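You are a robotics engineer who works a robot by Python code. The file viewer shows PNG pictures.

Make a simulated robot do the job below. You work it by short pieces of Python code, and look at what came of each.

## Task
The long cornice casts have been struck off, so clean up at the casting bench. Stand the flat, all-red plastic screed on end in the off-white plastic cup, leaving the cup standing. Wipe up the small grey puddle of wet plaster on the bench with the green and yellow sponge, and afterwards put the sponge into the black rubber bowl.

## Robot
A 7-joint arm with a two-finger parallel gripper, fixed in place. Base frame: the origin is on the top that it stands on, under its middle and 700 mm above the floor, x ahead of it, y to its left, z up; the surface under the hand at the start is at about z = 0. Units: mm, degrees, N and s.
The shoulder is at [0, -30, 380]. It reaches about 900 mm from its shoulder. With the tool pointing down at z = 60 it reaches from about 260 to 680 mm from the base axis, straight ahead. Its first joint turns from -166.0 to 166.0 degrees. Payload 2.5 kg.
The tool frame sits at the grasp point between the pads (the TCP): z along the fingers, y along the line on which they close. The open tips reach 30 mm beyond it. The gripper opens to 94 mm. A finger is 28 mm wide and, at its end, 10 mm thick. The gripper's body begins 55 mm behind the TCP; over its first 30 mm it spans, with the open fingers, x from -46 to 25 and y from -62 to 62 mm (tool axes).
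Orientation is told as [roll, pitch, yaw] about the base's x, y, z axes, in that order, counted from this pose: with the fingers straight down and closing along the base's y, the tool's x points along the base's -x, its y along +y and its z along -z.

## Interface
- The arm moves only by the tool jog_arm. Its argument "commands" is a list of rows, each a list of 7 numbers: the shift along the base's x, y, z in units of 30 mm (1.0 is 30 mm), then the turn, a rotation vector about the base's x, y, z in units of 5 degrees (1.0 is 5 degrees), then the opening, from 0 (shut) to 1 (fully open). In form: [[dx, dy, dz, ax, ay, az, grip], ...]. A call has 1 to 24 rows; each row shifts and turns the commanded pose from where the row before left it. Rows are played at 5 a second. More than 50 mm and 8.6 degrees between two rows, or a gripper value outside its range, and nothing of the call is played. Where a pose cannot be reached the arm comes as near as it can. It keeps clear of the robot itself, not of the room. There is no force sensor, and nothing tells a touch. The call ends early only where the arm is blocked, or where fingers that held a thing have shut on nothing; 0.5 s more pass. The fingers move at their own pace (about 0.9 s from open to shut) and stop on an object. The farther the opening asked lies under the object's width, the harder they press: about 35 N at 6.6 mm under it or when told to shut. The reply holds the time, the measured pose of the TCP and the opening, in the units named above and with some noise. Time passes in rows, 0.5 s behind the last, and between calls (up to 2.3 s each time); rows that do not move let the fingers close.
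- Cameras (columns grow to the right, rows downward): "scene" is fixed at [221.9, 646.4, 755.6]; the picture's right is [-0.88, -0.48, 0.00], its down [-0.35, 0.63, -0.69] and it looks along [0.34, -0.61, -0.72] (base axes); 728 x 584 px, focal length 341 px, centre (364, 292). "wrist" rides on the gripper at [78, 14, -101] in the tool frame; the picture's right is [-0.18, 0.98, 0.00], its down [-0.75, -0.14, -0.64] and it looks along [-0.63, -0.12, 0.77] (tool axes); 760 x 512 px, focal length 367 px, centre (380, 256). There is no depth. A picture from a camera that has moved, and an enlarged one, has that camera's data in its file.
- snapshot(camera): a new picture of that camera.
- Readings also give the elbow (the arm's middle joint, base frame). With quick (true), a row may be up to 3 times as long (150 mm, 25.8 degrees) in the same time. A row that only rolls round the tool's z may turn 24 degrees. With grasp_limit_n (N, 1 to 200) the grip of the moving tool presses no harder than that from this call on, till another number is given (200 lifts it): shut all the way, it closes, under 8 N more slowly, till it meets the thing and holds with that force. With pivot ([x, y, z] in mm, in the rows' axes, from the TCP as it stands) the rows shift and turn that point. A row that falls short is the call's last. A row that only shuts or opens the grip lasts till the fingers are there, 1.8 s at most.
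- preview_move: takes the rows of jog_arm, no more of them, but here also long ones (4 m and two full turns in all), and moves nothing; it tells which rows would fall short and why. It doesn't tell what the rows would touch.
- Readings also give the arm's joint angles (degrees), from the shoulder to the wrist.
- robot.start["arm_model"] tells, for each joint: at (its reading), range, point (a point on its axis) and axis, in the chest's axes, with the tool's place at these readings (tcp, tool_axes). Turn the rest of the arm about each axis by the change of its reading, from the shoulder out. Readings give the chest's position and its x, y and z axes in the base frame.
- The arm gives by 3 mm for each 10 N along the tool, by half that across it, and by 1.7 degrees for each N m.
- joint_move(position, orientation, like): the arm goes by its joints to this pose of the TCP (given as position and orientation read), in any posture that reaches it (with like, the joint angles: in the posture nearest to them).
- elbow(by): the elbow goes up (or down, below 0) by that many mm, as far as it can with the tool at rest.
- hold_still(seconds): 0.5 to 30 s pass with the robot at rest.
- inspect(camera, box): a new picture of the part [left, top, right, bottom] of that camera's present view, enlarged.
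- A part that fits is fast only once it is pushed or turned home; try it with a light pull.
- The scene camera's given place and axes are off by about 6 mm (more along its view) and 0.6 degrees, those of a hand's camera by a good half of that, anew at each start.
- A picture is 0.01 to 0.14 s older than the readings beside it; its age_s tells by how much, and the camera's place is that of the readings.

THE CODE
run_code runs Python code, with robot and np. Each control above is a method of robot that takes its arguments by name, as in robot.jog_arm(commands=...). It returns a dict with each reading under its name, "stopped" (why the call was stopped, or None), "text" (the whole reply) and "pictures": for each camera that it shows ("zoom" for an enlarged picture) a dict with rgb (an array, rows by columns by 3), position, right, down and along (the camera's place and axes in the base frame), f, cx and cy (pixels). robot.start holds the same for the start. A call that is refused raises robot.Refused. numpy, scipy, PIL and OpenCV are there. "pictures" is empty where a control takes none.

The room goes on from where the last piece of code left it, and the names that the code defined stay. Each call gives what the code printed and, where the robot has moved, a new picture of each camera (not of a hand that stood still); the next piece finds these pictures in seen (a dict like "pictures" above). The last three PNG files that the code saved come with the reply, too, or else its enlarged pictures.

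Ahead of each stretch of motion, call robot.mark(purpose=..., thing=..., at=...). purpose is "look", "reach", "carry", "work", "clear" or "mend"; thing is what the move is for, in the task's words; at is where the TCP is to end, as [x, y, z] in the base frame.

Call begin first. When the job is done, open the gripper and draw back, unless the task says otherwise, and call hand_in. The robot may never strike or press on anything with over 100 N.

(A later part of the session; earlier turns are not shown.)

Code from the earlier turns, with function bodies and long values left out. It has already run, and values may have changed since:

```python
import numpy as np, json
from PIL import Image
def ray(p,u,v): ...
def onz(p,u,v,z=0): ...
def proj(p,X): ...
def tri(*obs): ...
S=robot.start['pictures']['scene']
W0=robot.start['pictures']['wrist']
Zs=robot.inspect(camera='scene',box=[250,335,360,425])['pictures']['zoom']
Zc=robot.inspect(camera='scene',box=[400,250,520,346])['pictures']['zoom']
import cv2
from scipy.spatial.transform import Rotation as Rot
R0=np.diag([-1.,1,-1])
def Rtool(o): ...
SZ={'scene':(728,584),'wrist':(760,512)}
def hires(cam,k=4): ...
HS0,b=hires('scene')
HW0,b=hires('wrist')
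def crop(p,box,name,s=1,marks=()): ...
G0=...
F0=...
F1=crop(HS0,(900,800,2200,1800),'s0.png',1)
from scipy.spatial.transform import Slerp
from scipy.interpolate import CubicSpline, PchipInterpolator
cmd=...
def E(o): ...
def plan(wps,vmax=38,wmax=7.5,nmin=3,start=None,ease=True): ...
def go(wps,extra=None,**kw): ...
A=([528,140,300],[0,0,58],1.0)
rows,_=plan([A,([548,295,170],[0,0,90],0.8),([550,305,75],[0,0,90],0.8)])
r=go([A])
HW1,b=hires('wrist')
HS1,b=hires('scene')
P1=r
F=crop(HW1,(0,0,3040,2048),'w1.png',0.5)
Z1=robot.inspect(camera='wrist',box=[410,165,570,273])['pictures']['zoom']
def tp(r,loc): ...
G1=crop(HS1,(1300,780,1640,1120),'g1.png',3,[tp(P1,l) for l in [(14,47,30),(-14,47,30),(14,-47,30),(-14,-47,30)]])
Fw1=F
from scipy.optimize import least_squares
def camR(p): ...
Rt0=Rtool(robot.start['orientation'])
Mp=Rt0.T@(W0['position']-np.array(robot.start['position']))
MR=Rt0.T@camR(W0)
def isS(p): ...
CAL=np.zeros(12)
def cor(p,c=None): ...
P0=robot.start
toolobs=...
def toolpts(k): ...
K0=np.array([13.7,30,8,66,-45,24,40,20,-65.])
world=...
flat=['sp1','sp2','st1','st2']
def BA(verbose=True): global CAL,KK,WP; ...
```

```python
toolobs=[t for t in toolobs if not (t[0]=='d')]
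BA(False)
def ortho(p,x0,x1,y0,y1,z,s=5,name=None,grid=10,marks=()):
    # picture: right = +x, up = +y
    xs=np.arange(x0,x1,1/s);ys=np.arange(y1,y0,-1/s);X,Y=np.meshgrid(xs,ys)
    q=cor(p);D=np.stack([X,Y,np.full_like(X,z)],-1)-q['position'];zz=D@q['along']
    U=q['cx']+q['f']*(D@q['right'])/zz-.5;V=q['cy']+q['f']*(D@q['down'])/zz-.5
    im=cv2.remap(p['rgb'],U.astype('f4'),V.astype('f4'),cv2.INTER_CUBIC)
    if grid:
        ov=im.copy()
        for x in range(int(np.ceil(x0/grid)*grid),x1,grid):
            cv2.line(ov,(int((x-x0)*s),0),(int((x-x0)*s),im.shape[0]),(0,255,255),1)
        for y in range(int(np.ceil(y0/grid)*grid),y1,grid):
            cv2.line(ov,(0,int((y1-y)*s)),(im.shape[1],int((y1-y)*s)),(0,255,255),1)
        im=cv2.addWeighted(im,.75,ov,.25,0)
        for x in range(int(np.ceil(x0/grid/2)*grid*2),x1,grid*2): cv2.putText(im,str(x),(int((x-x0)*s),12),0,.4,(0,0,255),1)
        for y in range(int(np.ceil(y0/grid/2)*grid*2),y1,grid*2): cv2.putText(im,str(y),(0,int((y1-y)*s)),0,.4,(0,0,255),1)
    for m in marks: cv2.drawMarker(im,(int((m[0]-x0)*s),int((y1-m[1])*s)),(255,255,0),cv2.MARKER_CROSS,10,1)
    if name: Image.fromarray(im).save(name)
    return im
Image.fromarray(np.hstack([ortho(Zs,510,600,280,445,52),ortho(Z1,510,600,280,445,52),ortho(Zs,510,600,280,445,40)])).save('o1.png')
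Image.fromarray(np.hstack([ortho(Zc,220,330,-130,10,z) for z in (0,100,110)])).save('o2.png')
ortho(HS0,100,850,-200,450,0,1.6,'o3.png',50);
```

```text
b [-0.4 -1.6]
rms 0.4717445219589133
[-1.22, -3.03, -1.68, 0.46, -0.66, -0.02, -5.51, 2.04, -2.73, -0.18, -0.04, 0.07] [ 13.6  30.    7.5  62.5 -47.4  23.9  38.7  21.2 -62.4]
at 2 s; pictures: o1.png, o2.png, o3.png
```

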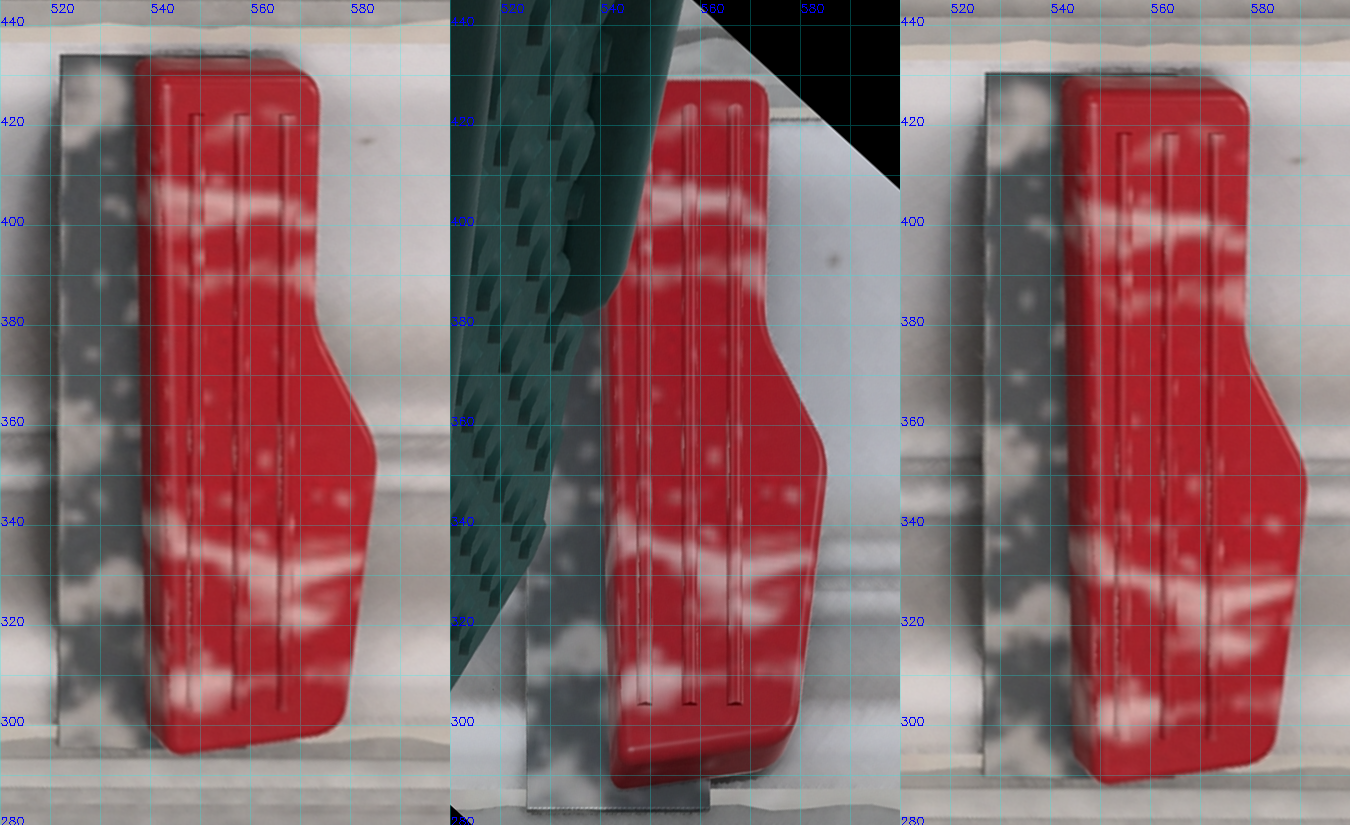

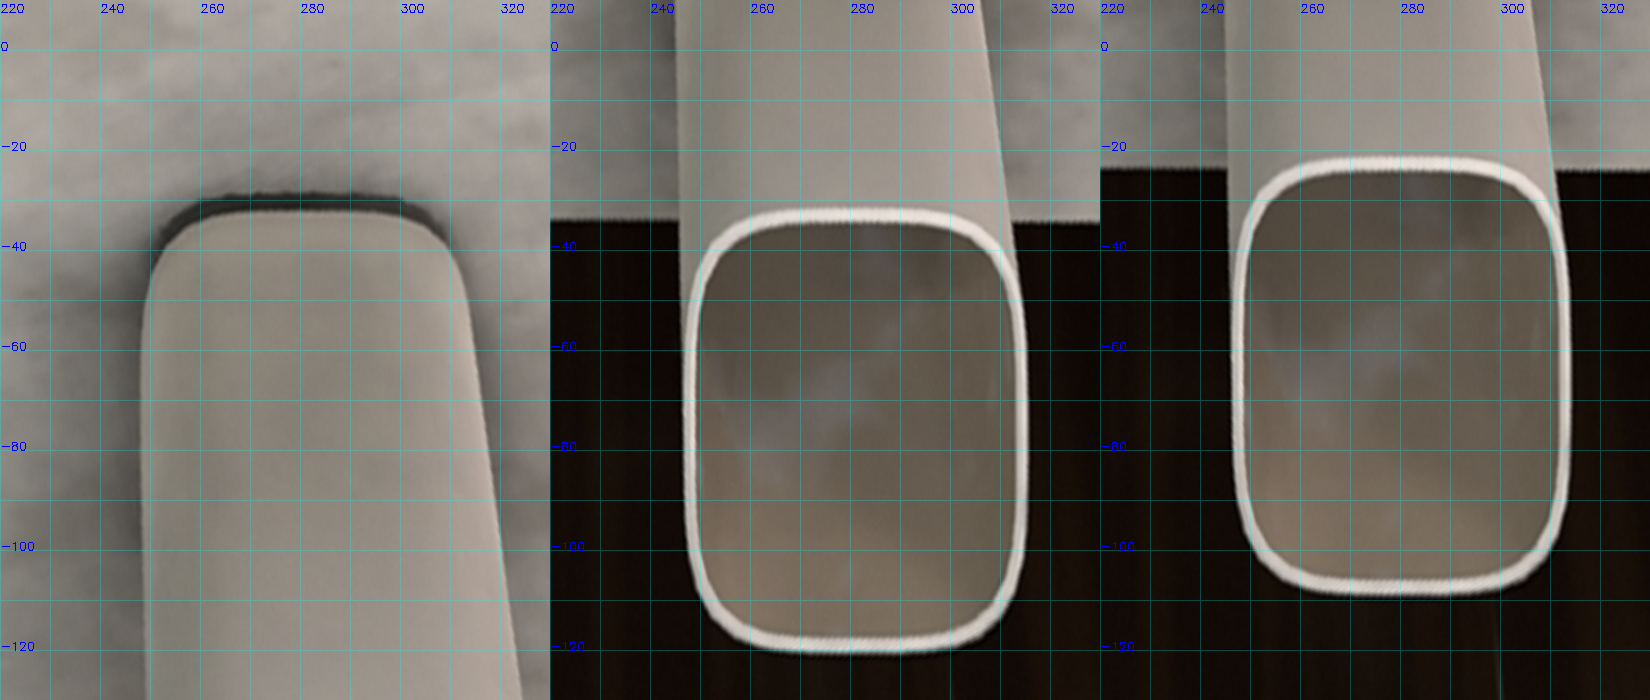

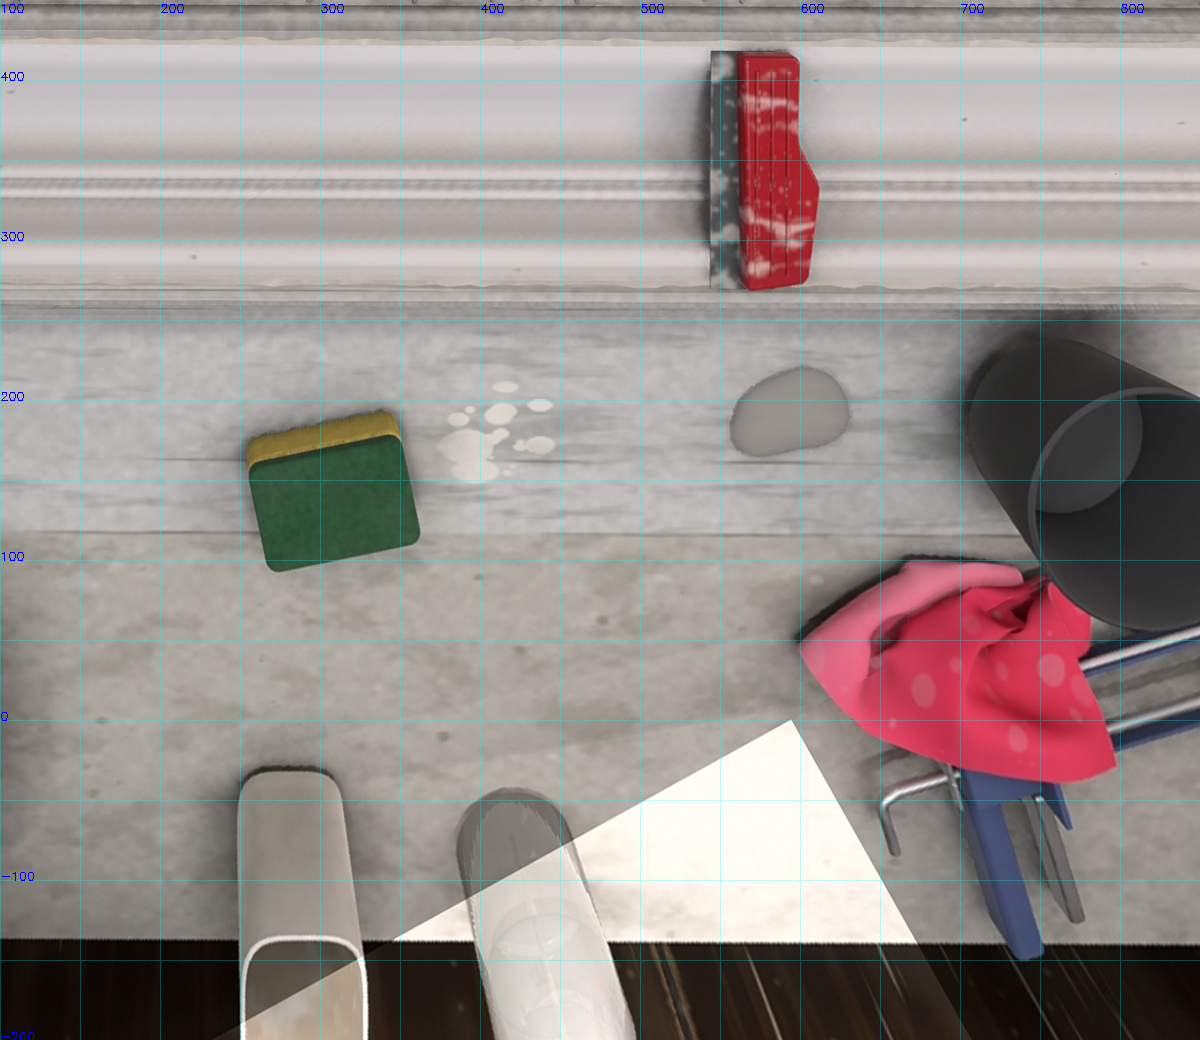

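```python
def hires(cam,k=4):
    w,h=SZ[cam]; im=np.zeros((h*k,w*k,3),np.uint8);zs=[]
    for i in range(k):
        for j in range(k):
            base=robot.inspect(camera=cam,box=[j*w//k,i*h//k,(j+1)*w//k,(i+1)*h//k]);z=base['pictures']['zoom'];zs.append(z)
            im[i*h:(i+1)*h,j*w:(j+1)*w]=z['rgb']
    p=dict(zs[0]);p['rgb']=im
    for key in ('position','right','down','along'): p[key]=np.mean([z[key] for z in zs],0)
    print('spread',np.std([z['position'] for z in zs],0))
    return p,base
robot.mark(purpose='reach',thing='flat, all-red plastic screed',at=[562,310,72])
P2=go([([556,285,190],[0,0,86],0.75),([561,309,125],[0,0,87.5],0.66)])
HW2,b=hires('wrist');print(b.keys())
Fw2=crop(HW2,(0,0,3040,2048),'w2.png',0.5)
u,v=proj(cor(S),[561,340,80])
Zs2=robot.inspect(camera='scene',box=[int(u-60),int(v-58),int(u+60),int(v+38)])['pictures']['zoom']
G2=crop(cor(Zs2),(0,0,728,584),'g2.png',1.5,[tp(P2,(sx*13.6,sy*P2['opening']/2,30)) for sx in(-1,1) for sy in (-1,1)])
G2=crop(Zs2,(0,0,728,584),'/tmp/x.jpg',1.5)
```

```text
9 rows
t: 4.9
position: [559.9, 308.4, 122.1]
orientation: [0.1, 0.1, 87.5]
opening: 61.1
joint angles: [-23.8, 72.0, 18.5, 50.5, -20.5, 60.1, -47.2]
elbow: [325.4, 126.0, 461.4]
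joints allow a turn about the tool's z of: [240.0, -140.0]
chest position: [-0.4, -0.3, 380.2]
chest axes: [[1.0, 0.0, 0.0], [0.0, 1.0, 0.0], [0.0, 0.0, 1.0]]
spread [0. 0. 0.]
dict_keys(['stopped', 'text', '4.00 times; it has an f, cx and cy of its own', 'pictures'])
at 5 s; pictures: scene, wrist, w2.png, g2.png
```

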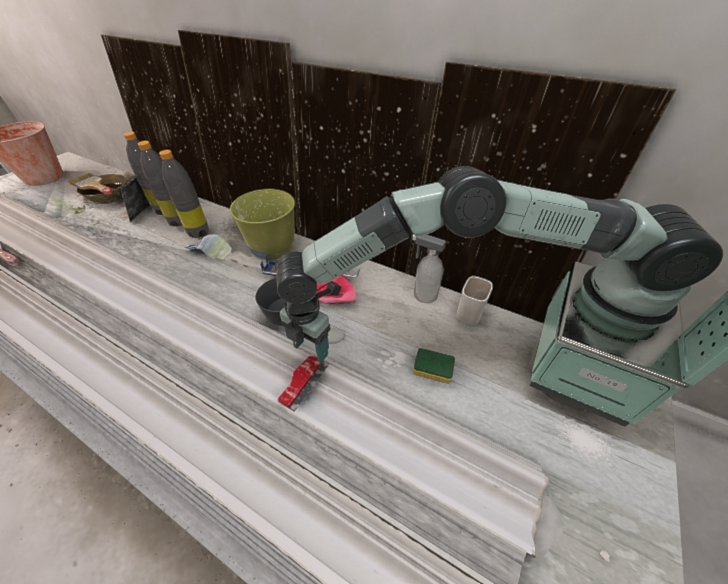

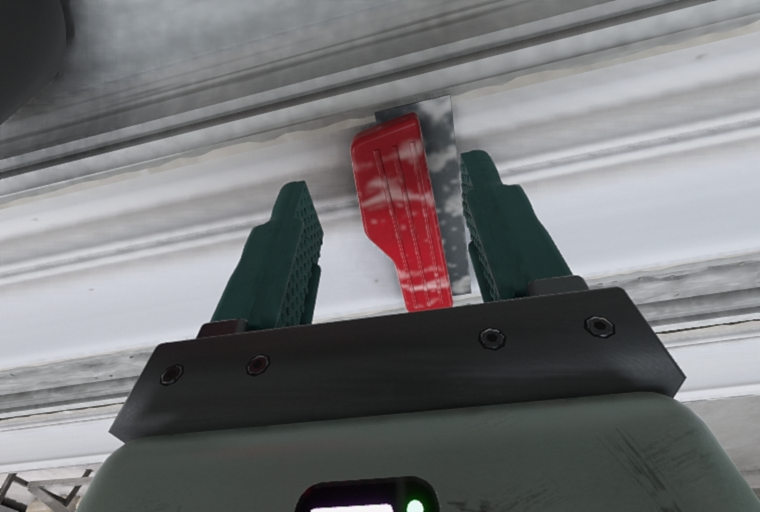

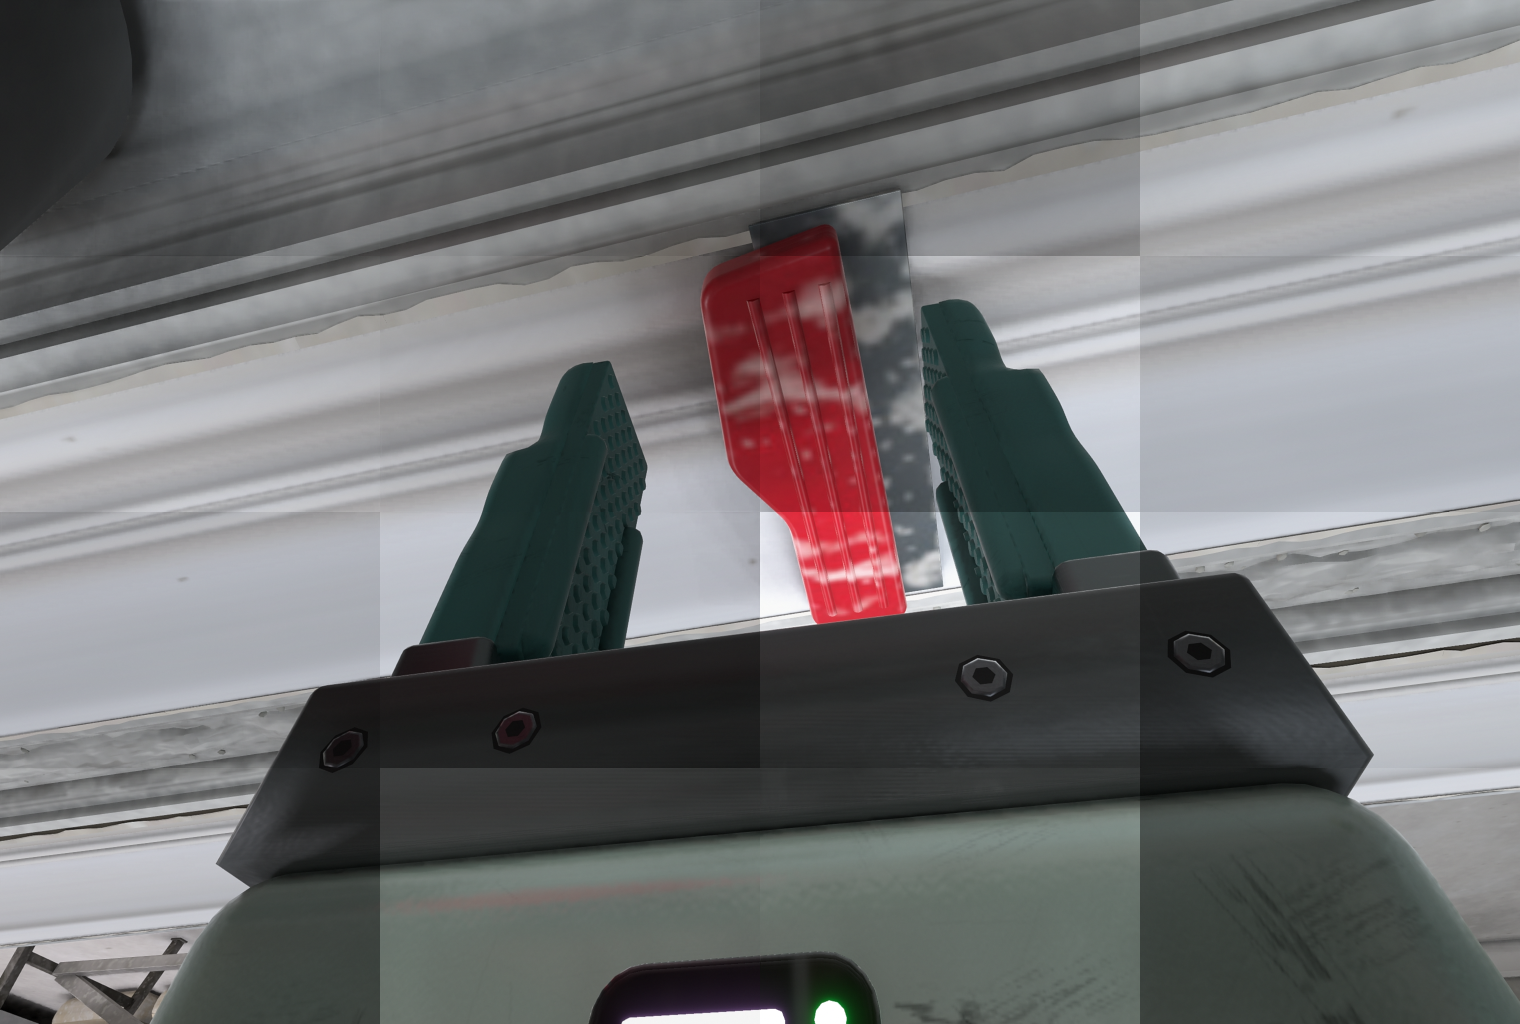

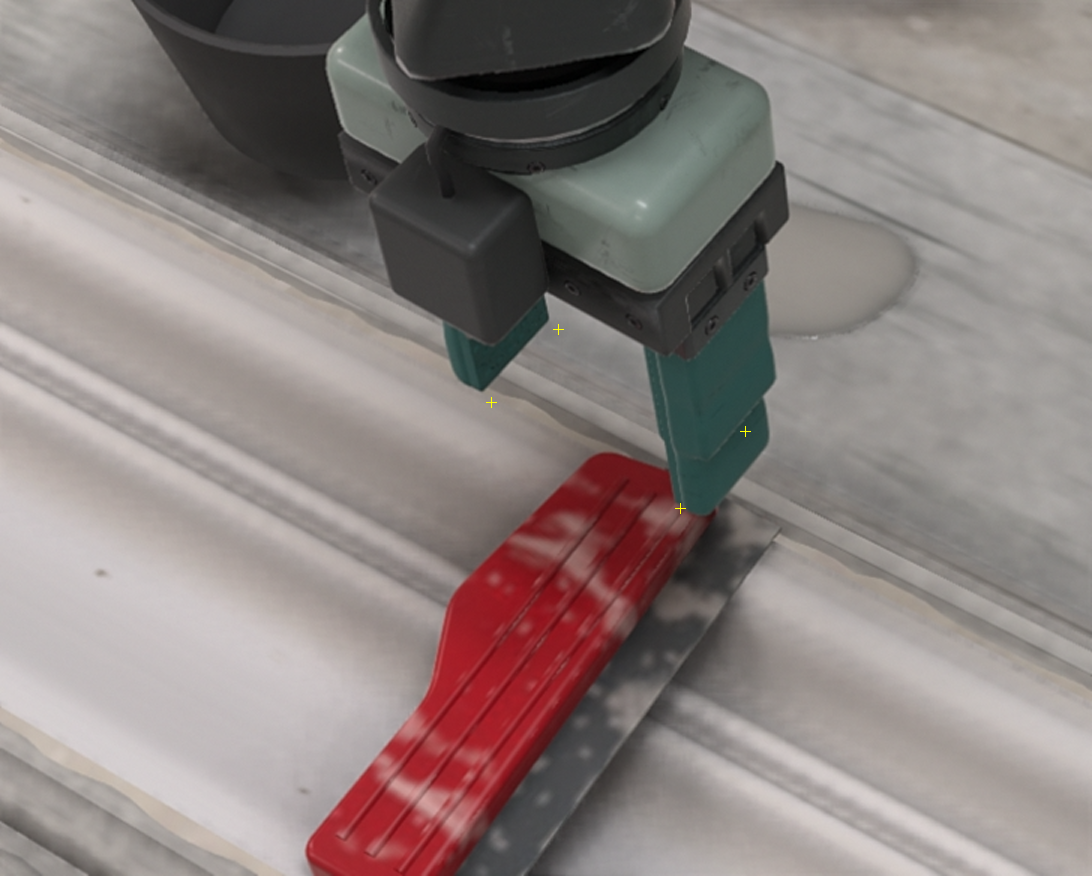

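```python
def pose_from(p):
    Rt=camR(p)@MR.T; pos=np.array(p['position'])-Rt@Mp
    return {'position':pos,'orientation':Rot.from_matrix(Rt@R0.T).as_euler('xyz',degrees=True)}
for p in (W0,HW0,P1['pictures']['wrist'],HW1,Z1,P2['pictures']['wrist'],HW2,seen['wrist']) if P1['pictures'] else (W0,HW0,HW1,Z1,HW2,seen['wrist']): print(pose_from(p))
Z2=robot.inspect(camera='wrist',box=[320,80,500,201])['pictures']['zoom'];Image.fromarray(Z2['rgb']).save('z2.png')
Image.fromarray(np.hstack([ortho(Zs,510,600,280,445,52),ortho(HW2,510,600,280,445,52),ortho(HW2,510,600,280,445,40)])).save('o1.png')
```

```text
{'position': array([ 506. , -103.9,  333.7]), 'orientation': array([ 0.,  0., -0.])}
{'position': array([ 506. , -103.9,  333.7]), 'orientation': array([ 0.,  0., -0.])}
{'position': array([529.5, 139.4, 299.6]), 'orientation': array([-0.1, -0.1, 58.2])}
{'position': array([529.5, 139.4, 299.6]), 'orientation': array([-0.1, -0.1, 58.2])}
{'position': array([562.2, 308.3, 124.8]), 'orientation': array([ 0.1,  0.1, 87.5])}
{'position': array([562.2, 308.3, 124.8]), 'orientation': array([ 0.1,  0.1, 87.5])}
at 5 s; pictures: z2.png, o1.png
```

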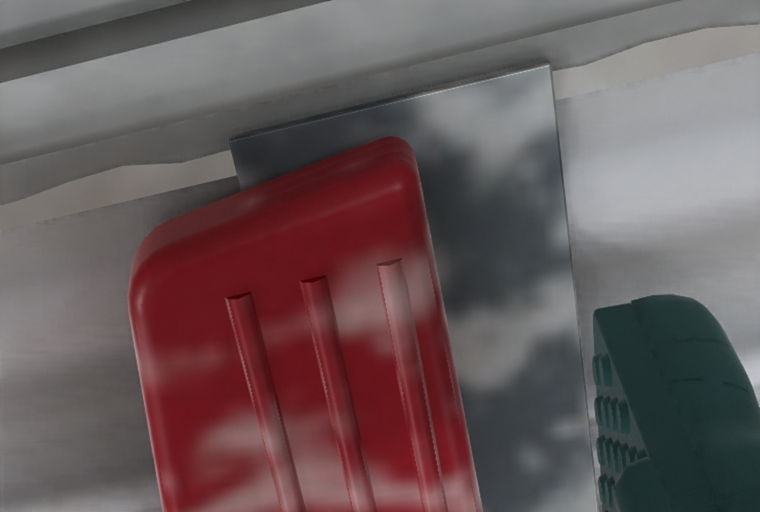

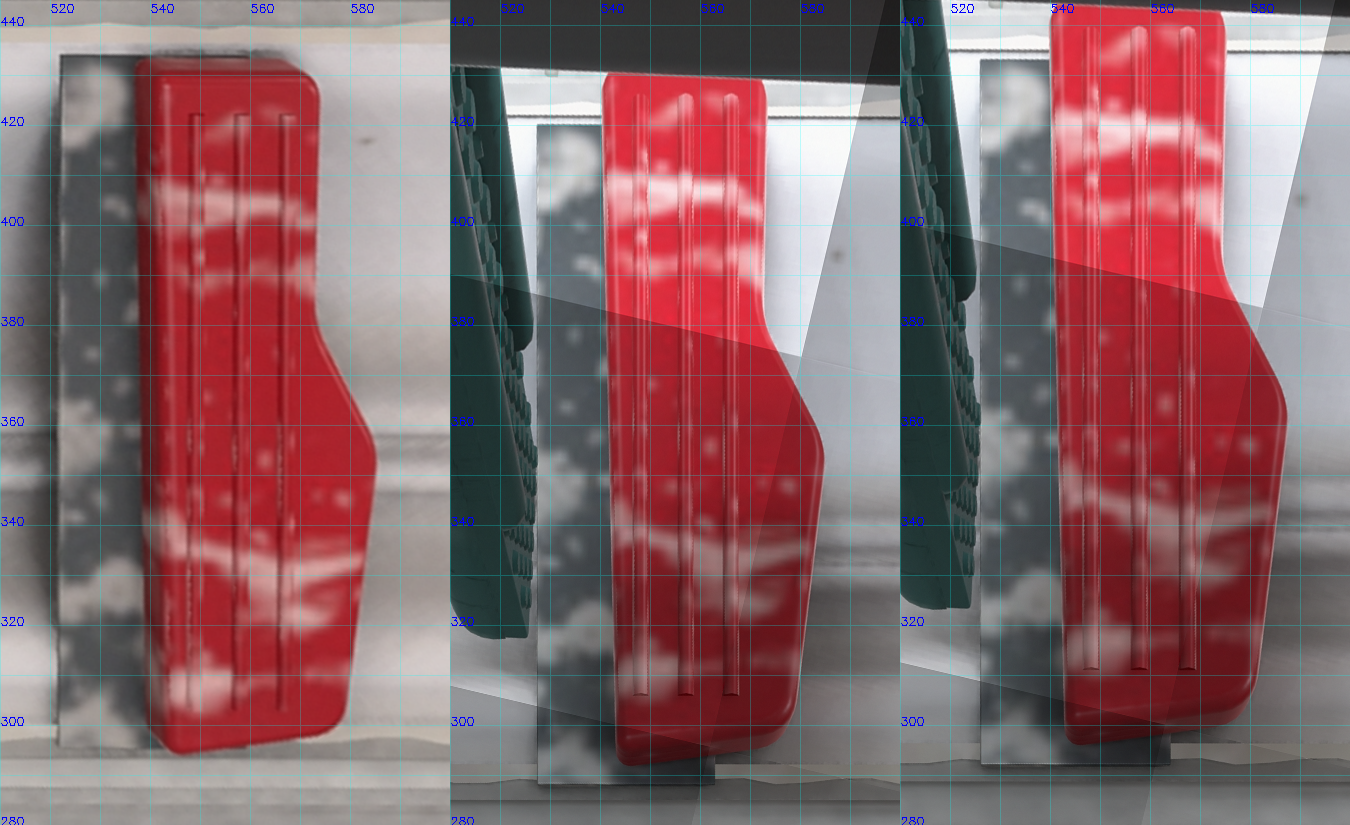

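```python
Q1=pose_from(HW1);Q2=pose_from(HW2)
toolobs=[(n,p,(Q1 if r is P1 else r),u,v) for n,p,r,u,v in toolobs]
_tp0=toolpts
def toolpts(k):
    d=_tp0(k);w,zt,sx,sy,sz,tx,ty1,ty2,tz=k;h=61.1/2
    d.update({'a2':(-w,-h,zt),'b2':(w,-h,zt),'c2':(w,h,zt),'s12':(-sx,sy-47+h,sz),'s22':(sx,sy-47+h,sz),'u1':(-tx,ty1,tz),'u2':(-tx,ty2,tz),'u4':(-tx,-ty1,tz)});return d
toolobs+=[('a2',G2,Q2,481,391),('b2',G2,Q2,550,319),('s12',G2,Q2,712,326),('s22',G2,Q2,751,282),('u1',G2,Q2,634,322),('u2',G2,Q2,571,287),('u4',G2,Q2,368,177),
('u1',G1,Q1,363,481),('u2',G1,Q1,313,425),('b2',Fw2,Q2,610,361),('a2',Fw2,Q2,647,467),('c2',Fw2,Q2,921,305)]
world['pl1']+=[(Z2,550,65),(G2,781,532)]
world['pl2']=[(Z2,230,141),(Z1,191,138)]
world['pl3']=[(Zs,297,498),(Fw2,943,586)]
world['co1']+=[(Fw2,182,579)];world['co2']+=[(Fw2,752,562)]
world['rib1f']=[(Z1,224,207),(Z2,239,297),(Zs,415,151)];world['rib2f']=[(Z1,257,185),(Z2,313,280),(Zs,434,160)]
world['rib1n']=[(Zs,212,408),(Z1,478,486),(Fw2,833,614)];world['rib2n']=[(Zs,233,419),(Z1,510,467),(Fw2,859,611)]
world['dot']=[(G2,494,579),(Fw2,747,443),(Z1,281,337)]
BA()
```

```text
b [ 0.1 -1.6]
c [-2.6  1.2]
b2 [-0.3 -1.7]
c2 [-3.2  1.5]
co1 [ -1.  -31.1]
co1 [-0.7 20.9]
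co1 [210.6  -0.8]
rms 16.047281318852924
[1.59, -5.04, -3.08, 0.32, -0.86, -0.05, -5.78, 1.47, -3.32, -0.41, 0.13, 0.04] [ 13.6  30.1   7.5  64.4 -48.   24.   39.   21.4 -62.3]
sp1 [438.1 197.1  -0.5]
sp2 [416.2 208.3  -1.2]
cl1 [659.3  45.7  31.1]
cl2 [740.9  52.7  24.9]
cl3 [596.2  52.5   6.4]
cl4 [767.9  11.9  40.4]
st1 [1057.5   90.6    0.8]
st2 [1004.2   90.1    0.8]
co1 [687.2 376.7  54.1]
co2 [591.9 411.9  33.7]
pl1 [525.9 292.   40.9]
rod [646.1 -57.6  24.5]
rib1n [565.6 423.4  54.6]
rib2n [556.4 423.2  55.1]
rib1f [565.5 304.9  54.9]
rib2f [556.7 304.8  55.1]
pl2 [563.7 292.3  40.2]
pl3 [525.6 431.2  42.3]
dot [577.5 346.8  53.8]
at 5 s; pictures: none, as the robot has not moved
```

```python
world['co1']=world['co1'][:2]
BA()
for z in (40,41,42):
    a=onz(cor(Z2),550,65,z);b_=onz(cor(Z2),230,141,z);c_=onz(cor(Fw2),943,586,z)
    print(z,a,b_,c_,onz(cor(Zs),525,190,z),onz(cor(Zs),297,498,z))
```

```text
c [-3.   1.3]
b2 [-0.2 -1.8]
c2 [-3.6  1.6]
rms 0.6341718314442567
[1.48, -5.12, -3.23, 0.31, -0.84, -0.08, -5.78, 1.55, -3.47, -0.39, 0.14, 0.04] [ 13.6  30.1   7.5  64.5 -48.1  24.   39.1  21.4 -62.4]
sp1 [437.9 197.   -0.5]
sp2 [416.  208.2  -1.2]
cl1 [659.3  45.6  31. ]
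cl2 [740.9  52.6  24.7]
cl3 [596.   52.5   6.6]
cl4 [767.7  11.9  40.5]
st1 [1057.4   90.6    0.7]
st2 [1004.1   90.1    0.7]
co1 [689.5 384.2  21.2]
co2 [591.8 412.   33.6]
pl1 [525.8 292.   40.7]
rod [645.9 -57.5  24.6]
rib1n [565.5 423.4  54.5]
rib2n [556.3 423.2  55. ]
rib1f [565.5 304.9  54.8]
rib2f [556.7 304.8  55. ]
pl2 [563.7 292.3  40. ]
pl3 [525.5 431.3  42.3]
dot [577.4 346.8  53.7]
40 [525.7 292.3  40. ] [563.6 292.3  40. ] [525.2 433.8  40. ] [525.9 291.5  40. ] [526.4 430.6  40. ]
41 [525.9 292.   41. ] [563.5 292.   41. ] [525.3 432.7  41. ] [525.5 292.   41. ] [526.  430.9  41. ]
42 [526.  291.7  42. ] [563.5 291.7  42. ] [525.4 431.6  42. ] [525.  292.5  42. ] [525.5 431.2  42. ]
at 5 s; pictures: none, as the robot has not moved
```

```python
def line(to,fr,g=None,R=None):
    """rows of a straight move, with the fractions fr of the way"""
    d=np.array(to,float)-cmd['p'];R=cmd['R'] if R is None else E(R);rv=np.degrees((R*cmd['R'].inv()).as_rotvec())
    g=cmd['g'] if g is None else g;fr=np.array(fr,float)/sum(fr)
    rows=[[float(x) for x in list(d*f/30)+list(rv*f/5)+[cmd['g']+(g-cmd['g'])*c]] for f,c in zip(fr,np.clip(np.cumsum(fr),0,1))]
    cmd.update(p=np.array(to,float),R=R,g=g);return rows
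def grip(g):
    cmd['g']=g;return [[0,0,0,0,0,0,g]]
r=robot.jog_arm(commands=line([560.7,312,73.3],[8,14,14,9,5,2])+grip(0.0));print(r['text'])
Z3=robot.inspect(camera='wrist',box=[240,100,560,316])['pictures']['zoom'];print(pose_from(Z3))
Zs3=robot.inspect(camera='scene',box=[250,325,360,415])['pictures']['zoom']
```

```text
t: 7.4
position: [560.5, 311.9, 71.5]
orientation: [0.1, -0.1, 87.4]
opening: 38.9
joint angles: [-24.7, 78.5, 18.0, 45.7, -20.7, 58.2, -47.7]
elbow: [327.9, 134.1, 419.8]
joints allow a turn about the tool's z of: [240.0, -130.0]
chest position: [-0.4, -0.3, 380.2]
chest axes: [[1.0, 0.0, 0.0], [0.0, 1.0, 0.0], [0.0, 0.0, 1.0]]
{'position': array([564.2, 312.1,  74.6]), 'orientation': array([ 0.1, -0.2, 87.4])}
at 7 s; pictures: scene, wrist, 108_zoom.png, 109_zoom.png
```

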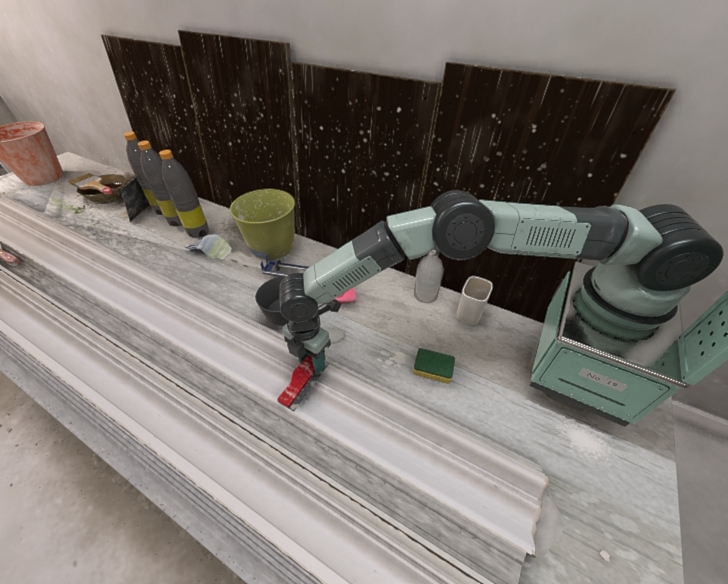

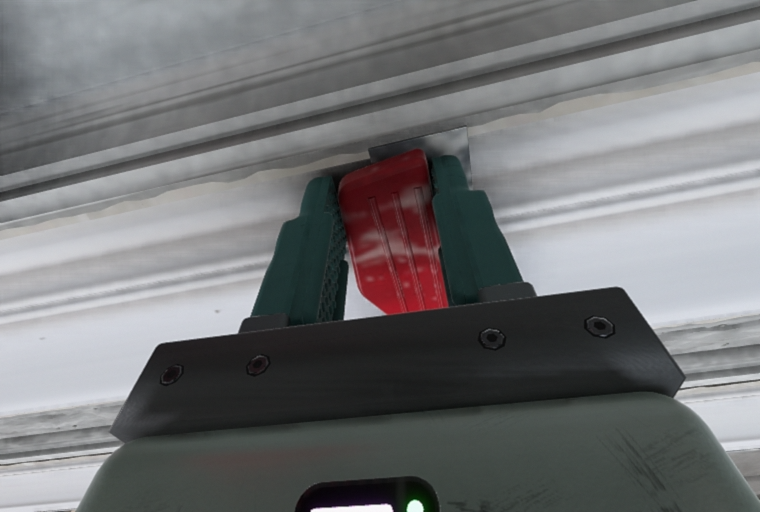

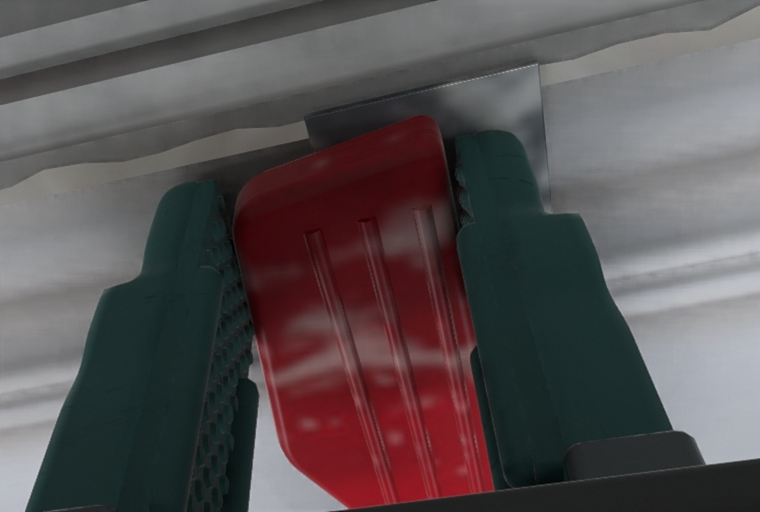

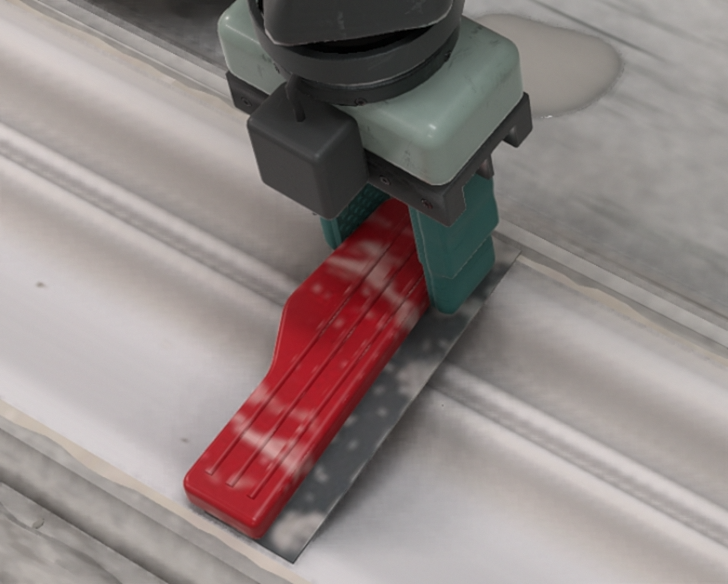

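```python
robot.mark(purpose='carry',thing='flat, all-red plastic screed',at=[290,-52,124])
r=robot.jog_arm(commands=line([560.7,312,90],[5,12])+line([552,300,135],[20,17,8]));print(r['text'])
Z4=robot.inspect(camera='wrist',box=[240,100,560,316])['pictures']['zoom'];print(pose_from(Z4))
Zs4=robot.inspect(camera='scene',box=[245,315,365,411])['pictures']['zoom']
```

```text
t: 9.0
position: [553.7, 301.2, 131.3]
orientation: [0.0, -0.2, 87.5]
opening: 38.9
joint angles: [-22.9, 68.9, 18.4, 55.7, -20.2, 57.9, -46.8]
elbow: [322.9, 117.9, 478.4]
joints allow a turn about the tool's z of: [250.0, -140.0]
chest position: [-0.4, -0.3, 380.2]
chest axes: [[1.0, 0.0, 0.0], [0.0, 1.0, 0.0], [0.0, 0.0, 1.0]]
{'position': array([556.8, 300.9, 134.1]), 'orientation': array([-0. , -0.1, 87.4])}
at 9 s; pictures: scene, wrist, 112_zoom.png, 113_zoom.png
```

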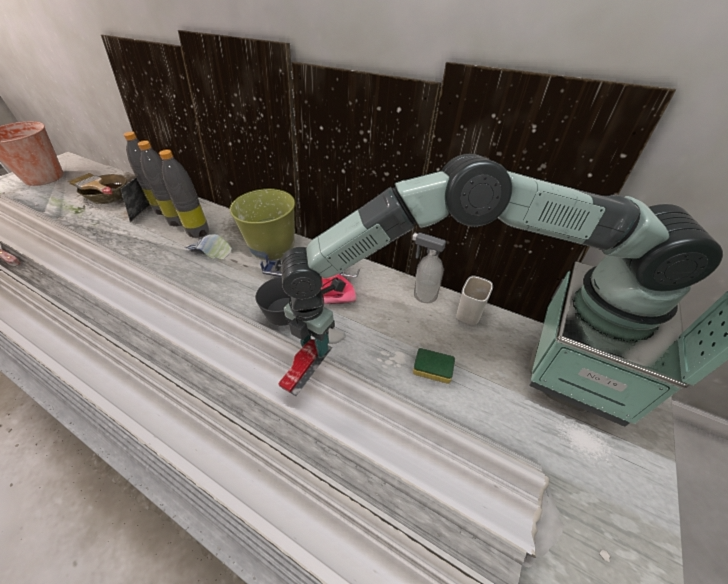

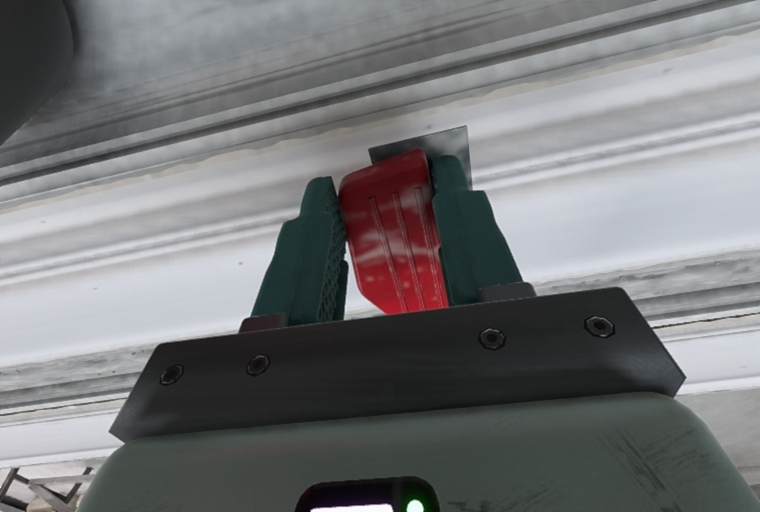

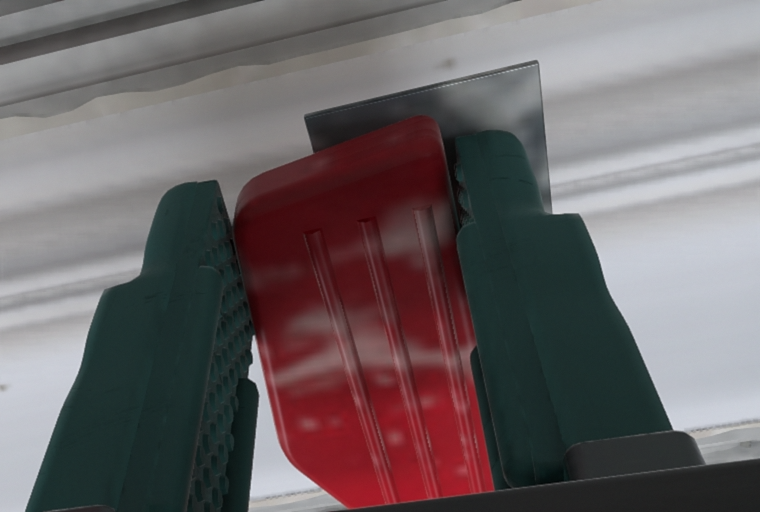

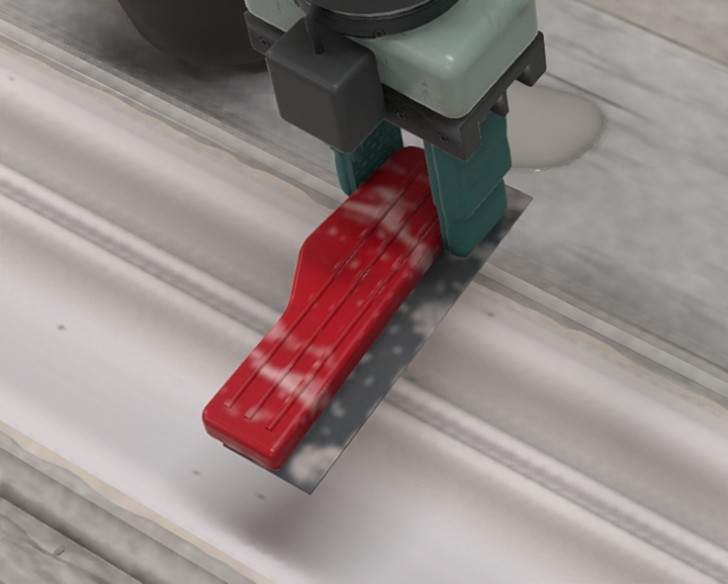

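```python
Q4=pose_from(Z4)
model={'pl1':WP['pl1'],'pl2':WP['pl2'],'pl3':np.array([525.6,431.5,41.5]),'pl4':np.array([563.5,431.5,41.0]),'rib1f':WP['rib1f'],'rib2f':WP['rib2f'],'rib1n':WP['rib1n'],'rib2n':WP['rib2n'],'dot':WP['dot'],
 'bulgeT':np.array([585,354,53.5]),'bulgeB':np.array([585,354,41.]),'endT1':np.array([541,431,53.5]),'endT2':np.array([573.5,431,53.5]),'endB2':np.array([573.5,431,41.])}
ob=[('pl1',Z4,538,63),('pl1',Zs4,532,197),('pl2',Z4,305,116),('pl3',Zs4,310,493),('pl4',Zs4,222,446),('rib1f',Z4,314,232),('rib2f',Z4,368,220),('rib1n',Zs4,228,404),('rib2n',Zs4,249,416),('dot',Zs4,331,229),('dot',Z4,322,435)]
c0=np.array([556,360,45.])
def mv(x,X): return Rot.from_rotvec(np.radians(x[3:])).apply(X-c0)+c0+x[:3]
s=least_squares(lambda x:np.concatenate([(proj(cor(p),mv(x,model[n]))-[u,v])/(3 if isS(p) else 6) for n,p,u,v in ob]),[0,0,60,0,0,0])
print(s.x,np.abs(s.fun).max())
Rt=Rtool(Q4['orientation']);inhand={n:Rt.T@(mv(s.x,X)-Q4['position']) for n,X in model.items()}
for n in inhand: print(n,inhand[n])
# cup rim from the enlarged scene picture
g=cv2.cvtColor(Zc['rgb'],cv2.COLOR_RGB2GRAY);m=(g>200);m[:150]=0;m[320:]=0;m[:,:370]=0;m[:,570:]=0
vs,us=np.nonzero(m);print(len(us))
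for zr in (102,105,108):
    pts=np.array([onz(cor(Zc),u+.5,v+.5,zr)[:2] for u,v in zip(us,vs)])
    def f(x):
        d=(pts-x[:2])@np.array([[np.cos(x[5]),-np.sin(x[5])],[np.sin(x[5]),np.cos(x[5])]]);return ((np.abs(d[:,0]/x[2])**x[4]+np.abs(d[:,1]/x[3])**x[4])**(1/x[4])-1)*38
    s2=least_squares(f,[280,-70,33,43,4,0],loss='soft_l1');print(zr,s2.x[:5],np.degrees(s2.x[5]),s2.fun.std())
```

```text
[ -6.1 -11.   60.6   0.2  -2.    1.1] 1.4010061963555245
pl1 [22.2 34.6 34. ]
pl2 [19.4 -3.2 33.4]
pl3 [-117.    43.8   32.9]
pl4 [-119.4    6.    32.2]
rib1f [ 6.8 -3.7 18.5]
rib2f [ 7.5  5.1 18.6]
rib1n [-111.5    4.    18.6]
rib2n [-110.7   13.2   18.4]
dot [-35.7 -12.9  19.1]
bulgeT [-43.4 -20.   19.1]
bulgeB [-43.5 -20.4  31.6]
endT1 [-117.4   28.8   20.4]
endT2 [-119.5   -3.6   19.3]
endB2 [-119.6   -4.    31.8]
861
102 [281.5 -73.7  33.1  42.8   3.9] 0.2746864081117893 0.4269097974865347
105 [281.2 -70.4  32.9  42.6   3.9] 0.27468676645165935 0.42690979680786784
108 [280.9 -67.2  32.8  42.4   3.9] 0.27468926476004235 0.42690979859785944
at 9 s; pictures: none, as the robot has not moved
```

```python
Rm=Rot.from_rotvec(np.radians(s.x[3:])).as_matrix()
SO=Rt.T@(mv(s.x,np.array([555.3,431.5,47.5]))-Q4['position'])   # lower end, tool frame
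SR=Rt.T@Rm  # model axes in the tool frame
def cup_pose(end,psi=30,lean=0):
    n=np.array([np.sin(np.radians(psi)),np.cos(np.radians(psi)),0]);u=np.array([0,0,1.]);w=np.cross(n,u)
    M=Rot.from_rotvec(np.radians(lean)*w).as_matrix()@np.array([w,-u,n]).T
    R=M@SR.T
    return np.array(end)-R@SO,Rot.from_matrix(R@R0.T)
pa,Ra=cup_pose([281,-70,135]);pb,Rb=cup_pose([281,-70,5])
print(pa,pb,Ra.as_euler('xyz',degrees=True),(Ra.as_matrix()@R0).round(2).tolist())
sl=Slerp([0,1],Rot.concatenate([cmd['R'],Ra]))
pre,_=cup_pose([296,-44,140])
wps=[([480,205,215],sl(0.33),0),([385,85,255],sl(0.72),0),(pre,Ra,0)]
rows,e=plan(wps);print(len(rows))
rows2=[list((pa-pre)/30)+[0,0,0,0],list((pb-pa)/30)+[0,0,0,0]]
print(robot.preview_move(commands=[[float(x) for x in r] for r in rows+rows2])['text'])
```

```text
[300.5 -51.3 254.5] [300.5 -51.3 124.5] [-91.7  86.3 -33.6] [[-0.05, -0.85, -0.53], [0.04, 0.53, -0.85], [1.0, -0.06, 0.0]]
15
every row is in reach
at 9 s; pictures: scene, wrist
```

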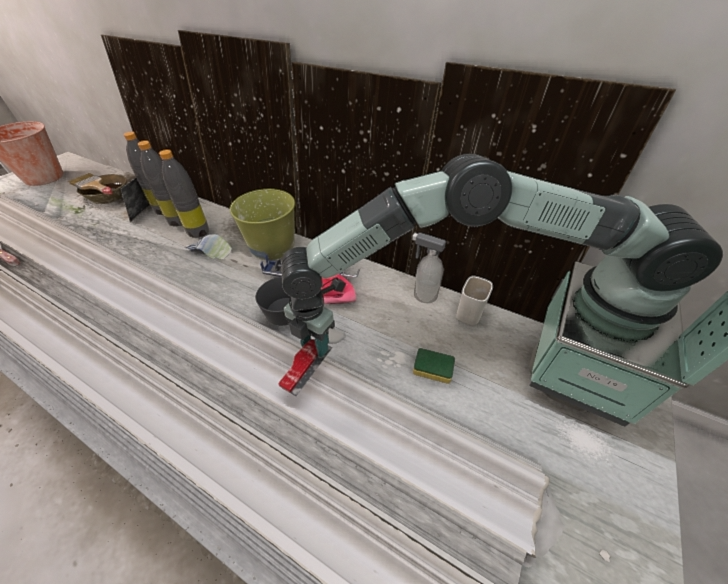

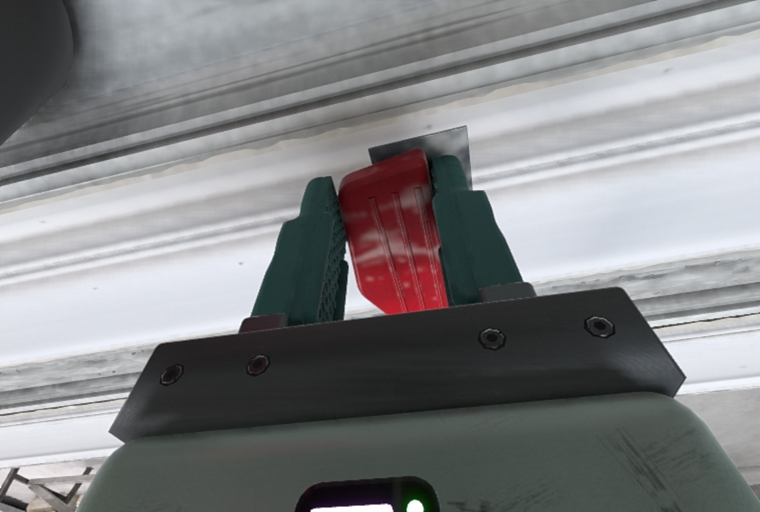

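```python
robot.mark(purpose='carry',thing='flat, all-red plastic screed',at=[300,-51,125])
r=go([([475,200,210],sl(0.33),0),([372,62,250],sl(0.72),0)])
HW5,b=hires('wrist');print(pose_from(HW5))
Fw5=crop(HW5,(0,0,3040,2048),'w5.png',0.5)
```

```text
11 rows
t: 11.7
position: [372.5, 62.7, 248.5]
orientation: [5.7, 65.2, 70.3]
opening: 38.9
joint angles: [-31.5, 51.3, -2.4, 94.1, -29.7, 94.1, -22.6]
elbow: [262.2, 132.5, 579.3]
joints allow a turn about the tool's z of: [280.0, -170.0]
chest position: [-0.4, -0.3, 380.2]
chest axes: [[1.0, 0.0, 0.0], [0.0, 1.0, 0.0], [0.0, 0.0, 1.0]]
spread [0. 0. 0.]
{'position': array([376.7,  66.1, 250. ]), 'orientation': array([ 5.7, 65.2, 70.3])}
at 12 s; pictures: scene, wrist, w5.png
```

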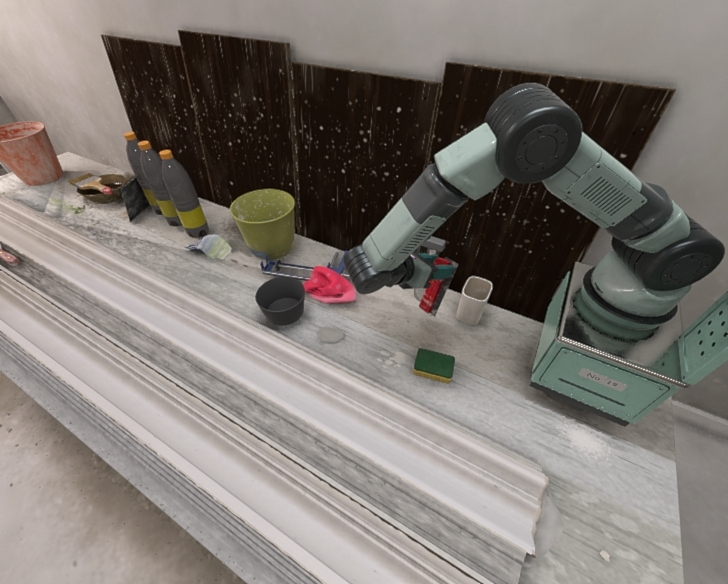

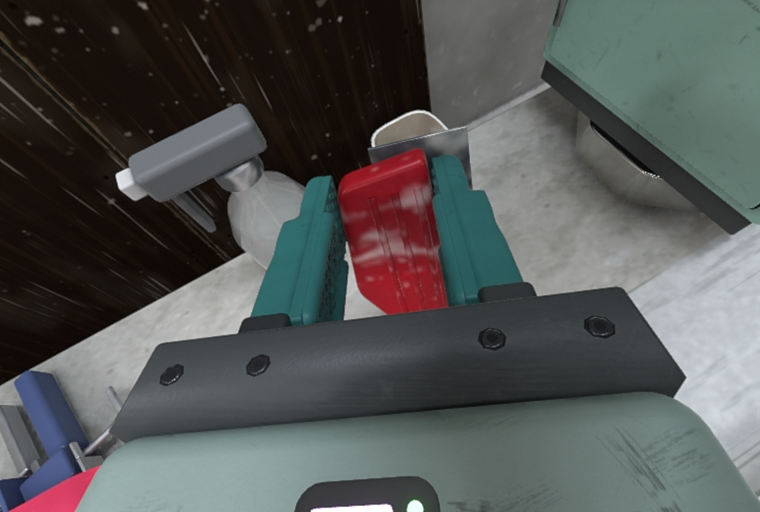

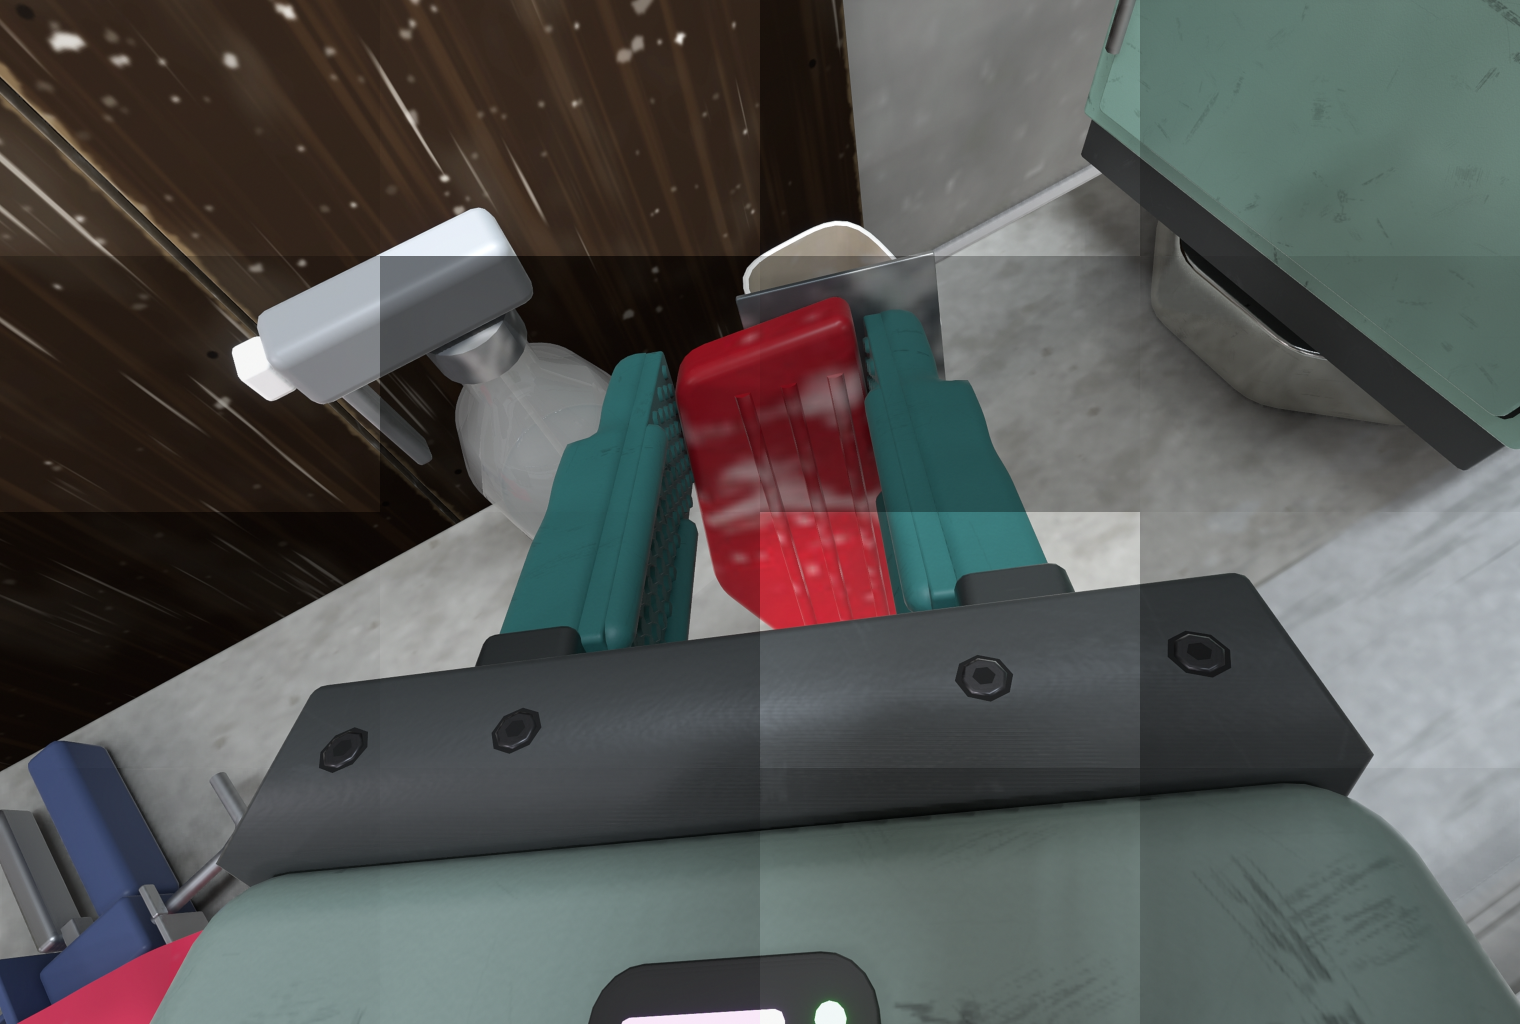

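```python
P5=r
Zs5=robot.inspect(camera='scene',box=[390,238,510,334])['pictures']['zoom']
G5=crop(Zs5,(0,0,728,584),'g5.png',2)
Z5=robot.inspect(camera='wrist',box=[350,90,490,184])['pictures']['zoom'];Image.fromarray(Z5['rgb']).save('z5.png')
def rim(x,z,n=60):
    t=np.linspace(0,2*np.pi,n,endpoint=False);return np.c_[x[0]+x[2]*np.sign(np.cos(t))*np.abs(np.cos(t))**(2/3.9),x[1]+x[3]*np.sign(np.sin(t))*np.abs(np.sin(t))**(2/3.9),np.full(n,z)]
crop(cor(Z5),(0,0,760,512),'z5m.png',1,rim([281.2,-70.4,32.9,42.6],105));
```

```text
at 12 s; pictures: g5.png, z5.png, z5m.png
```

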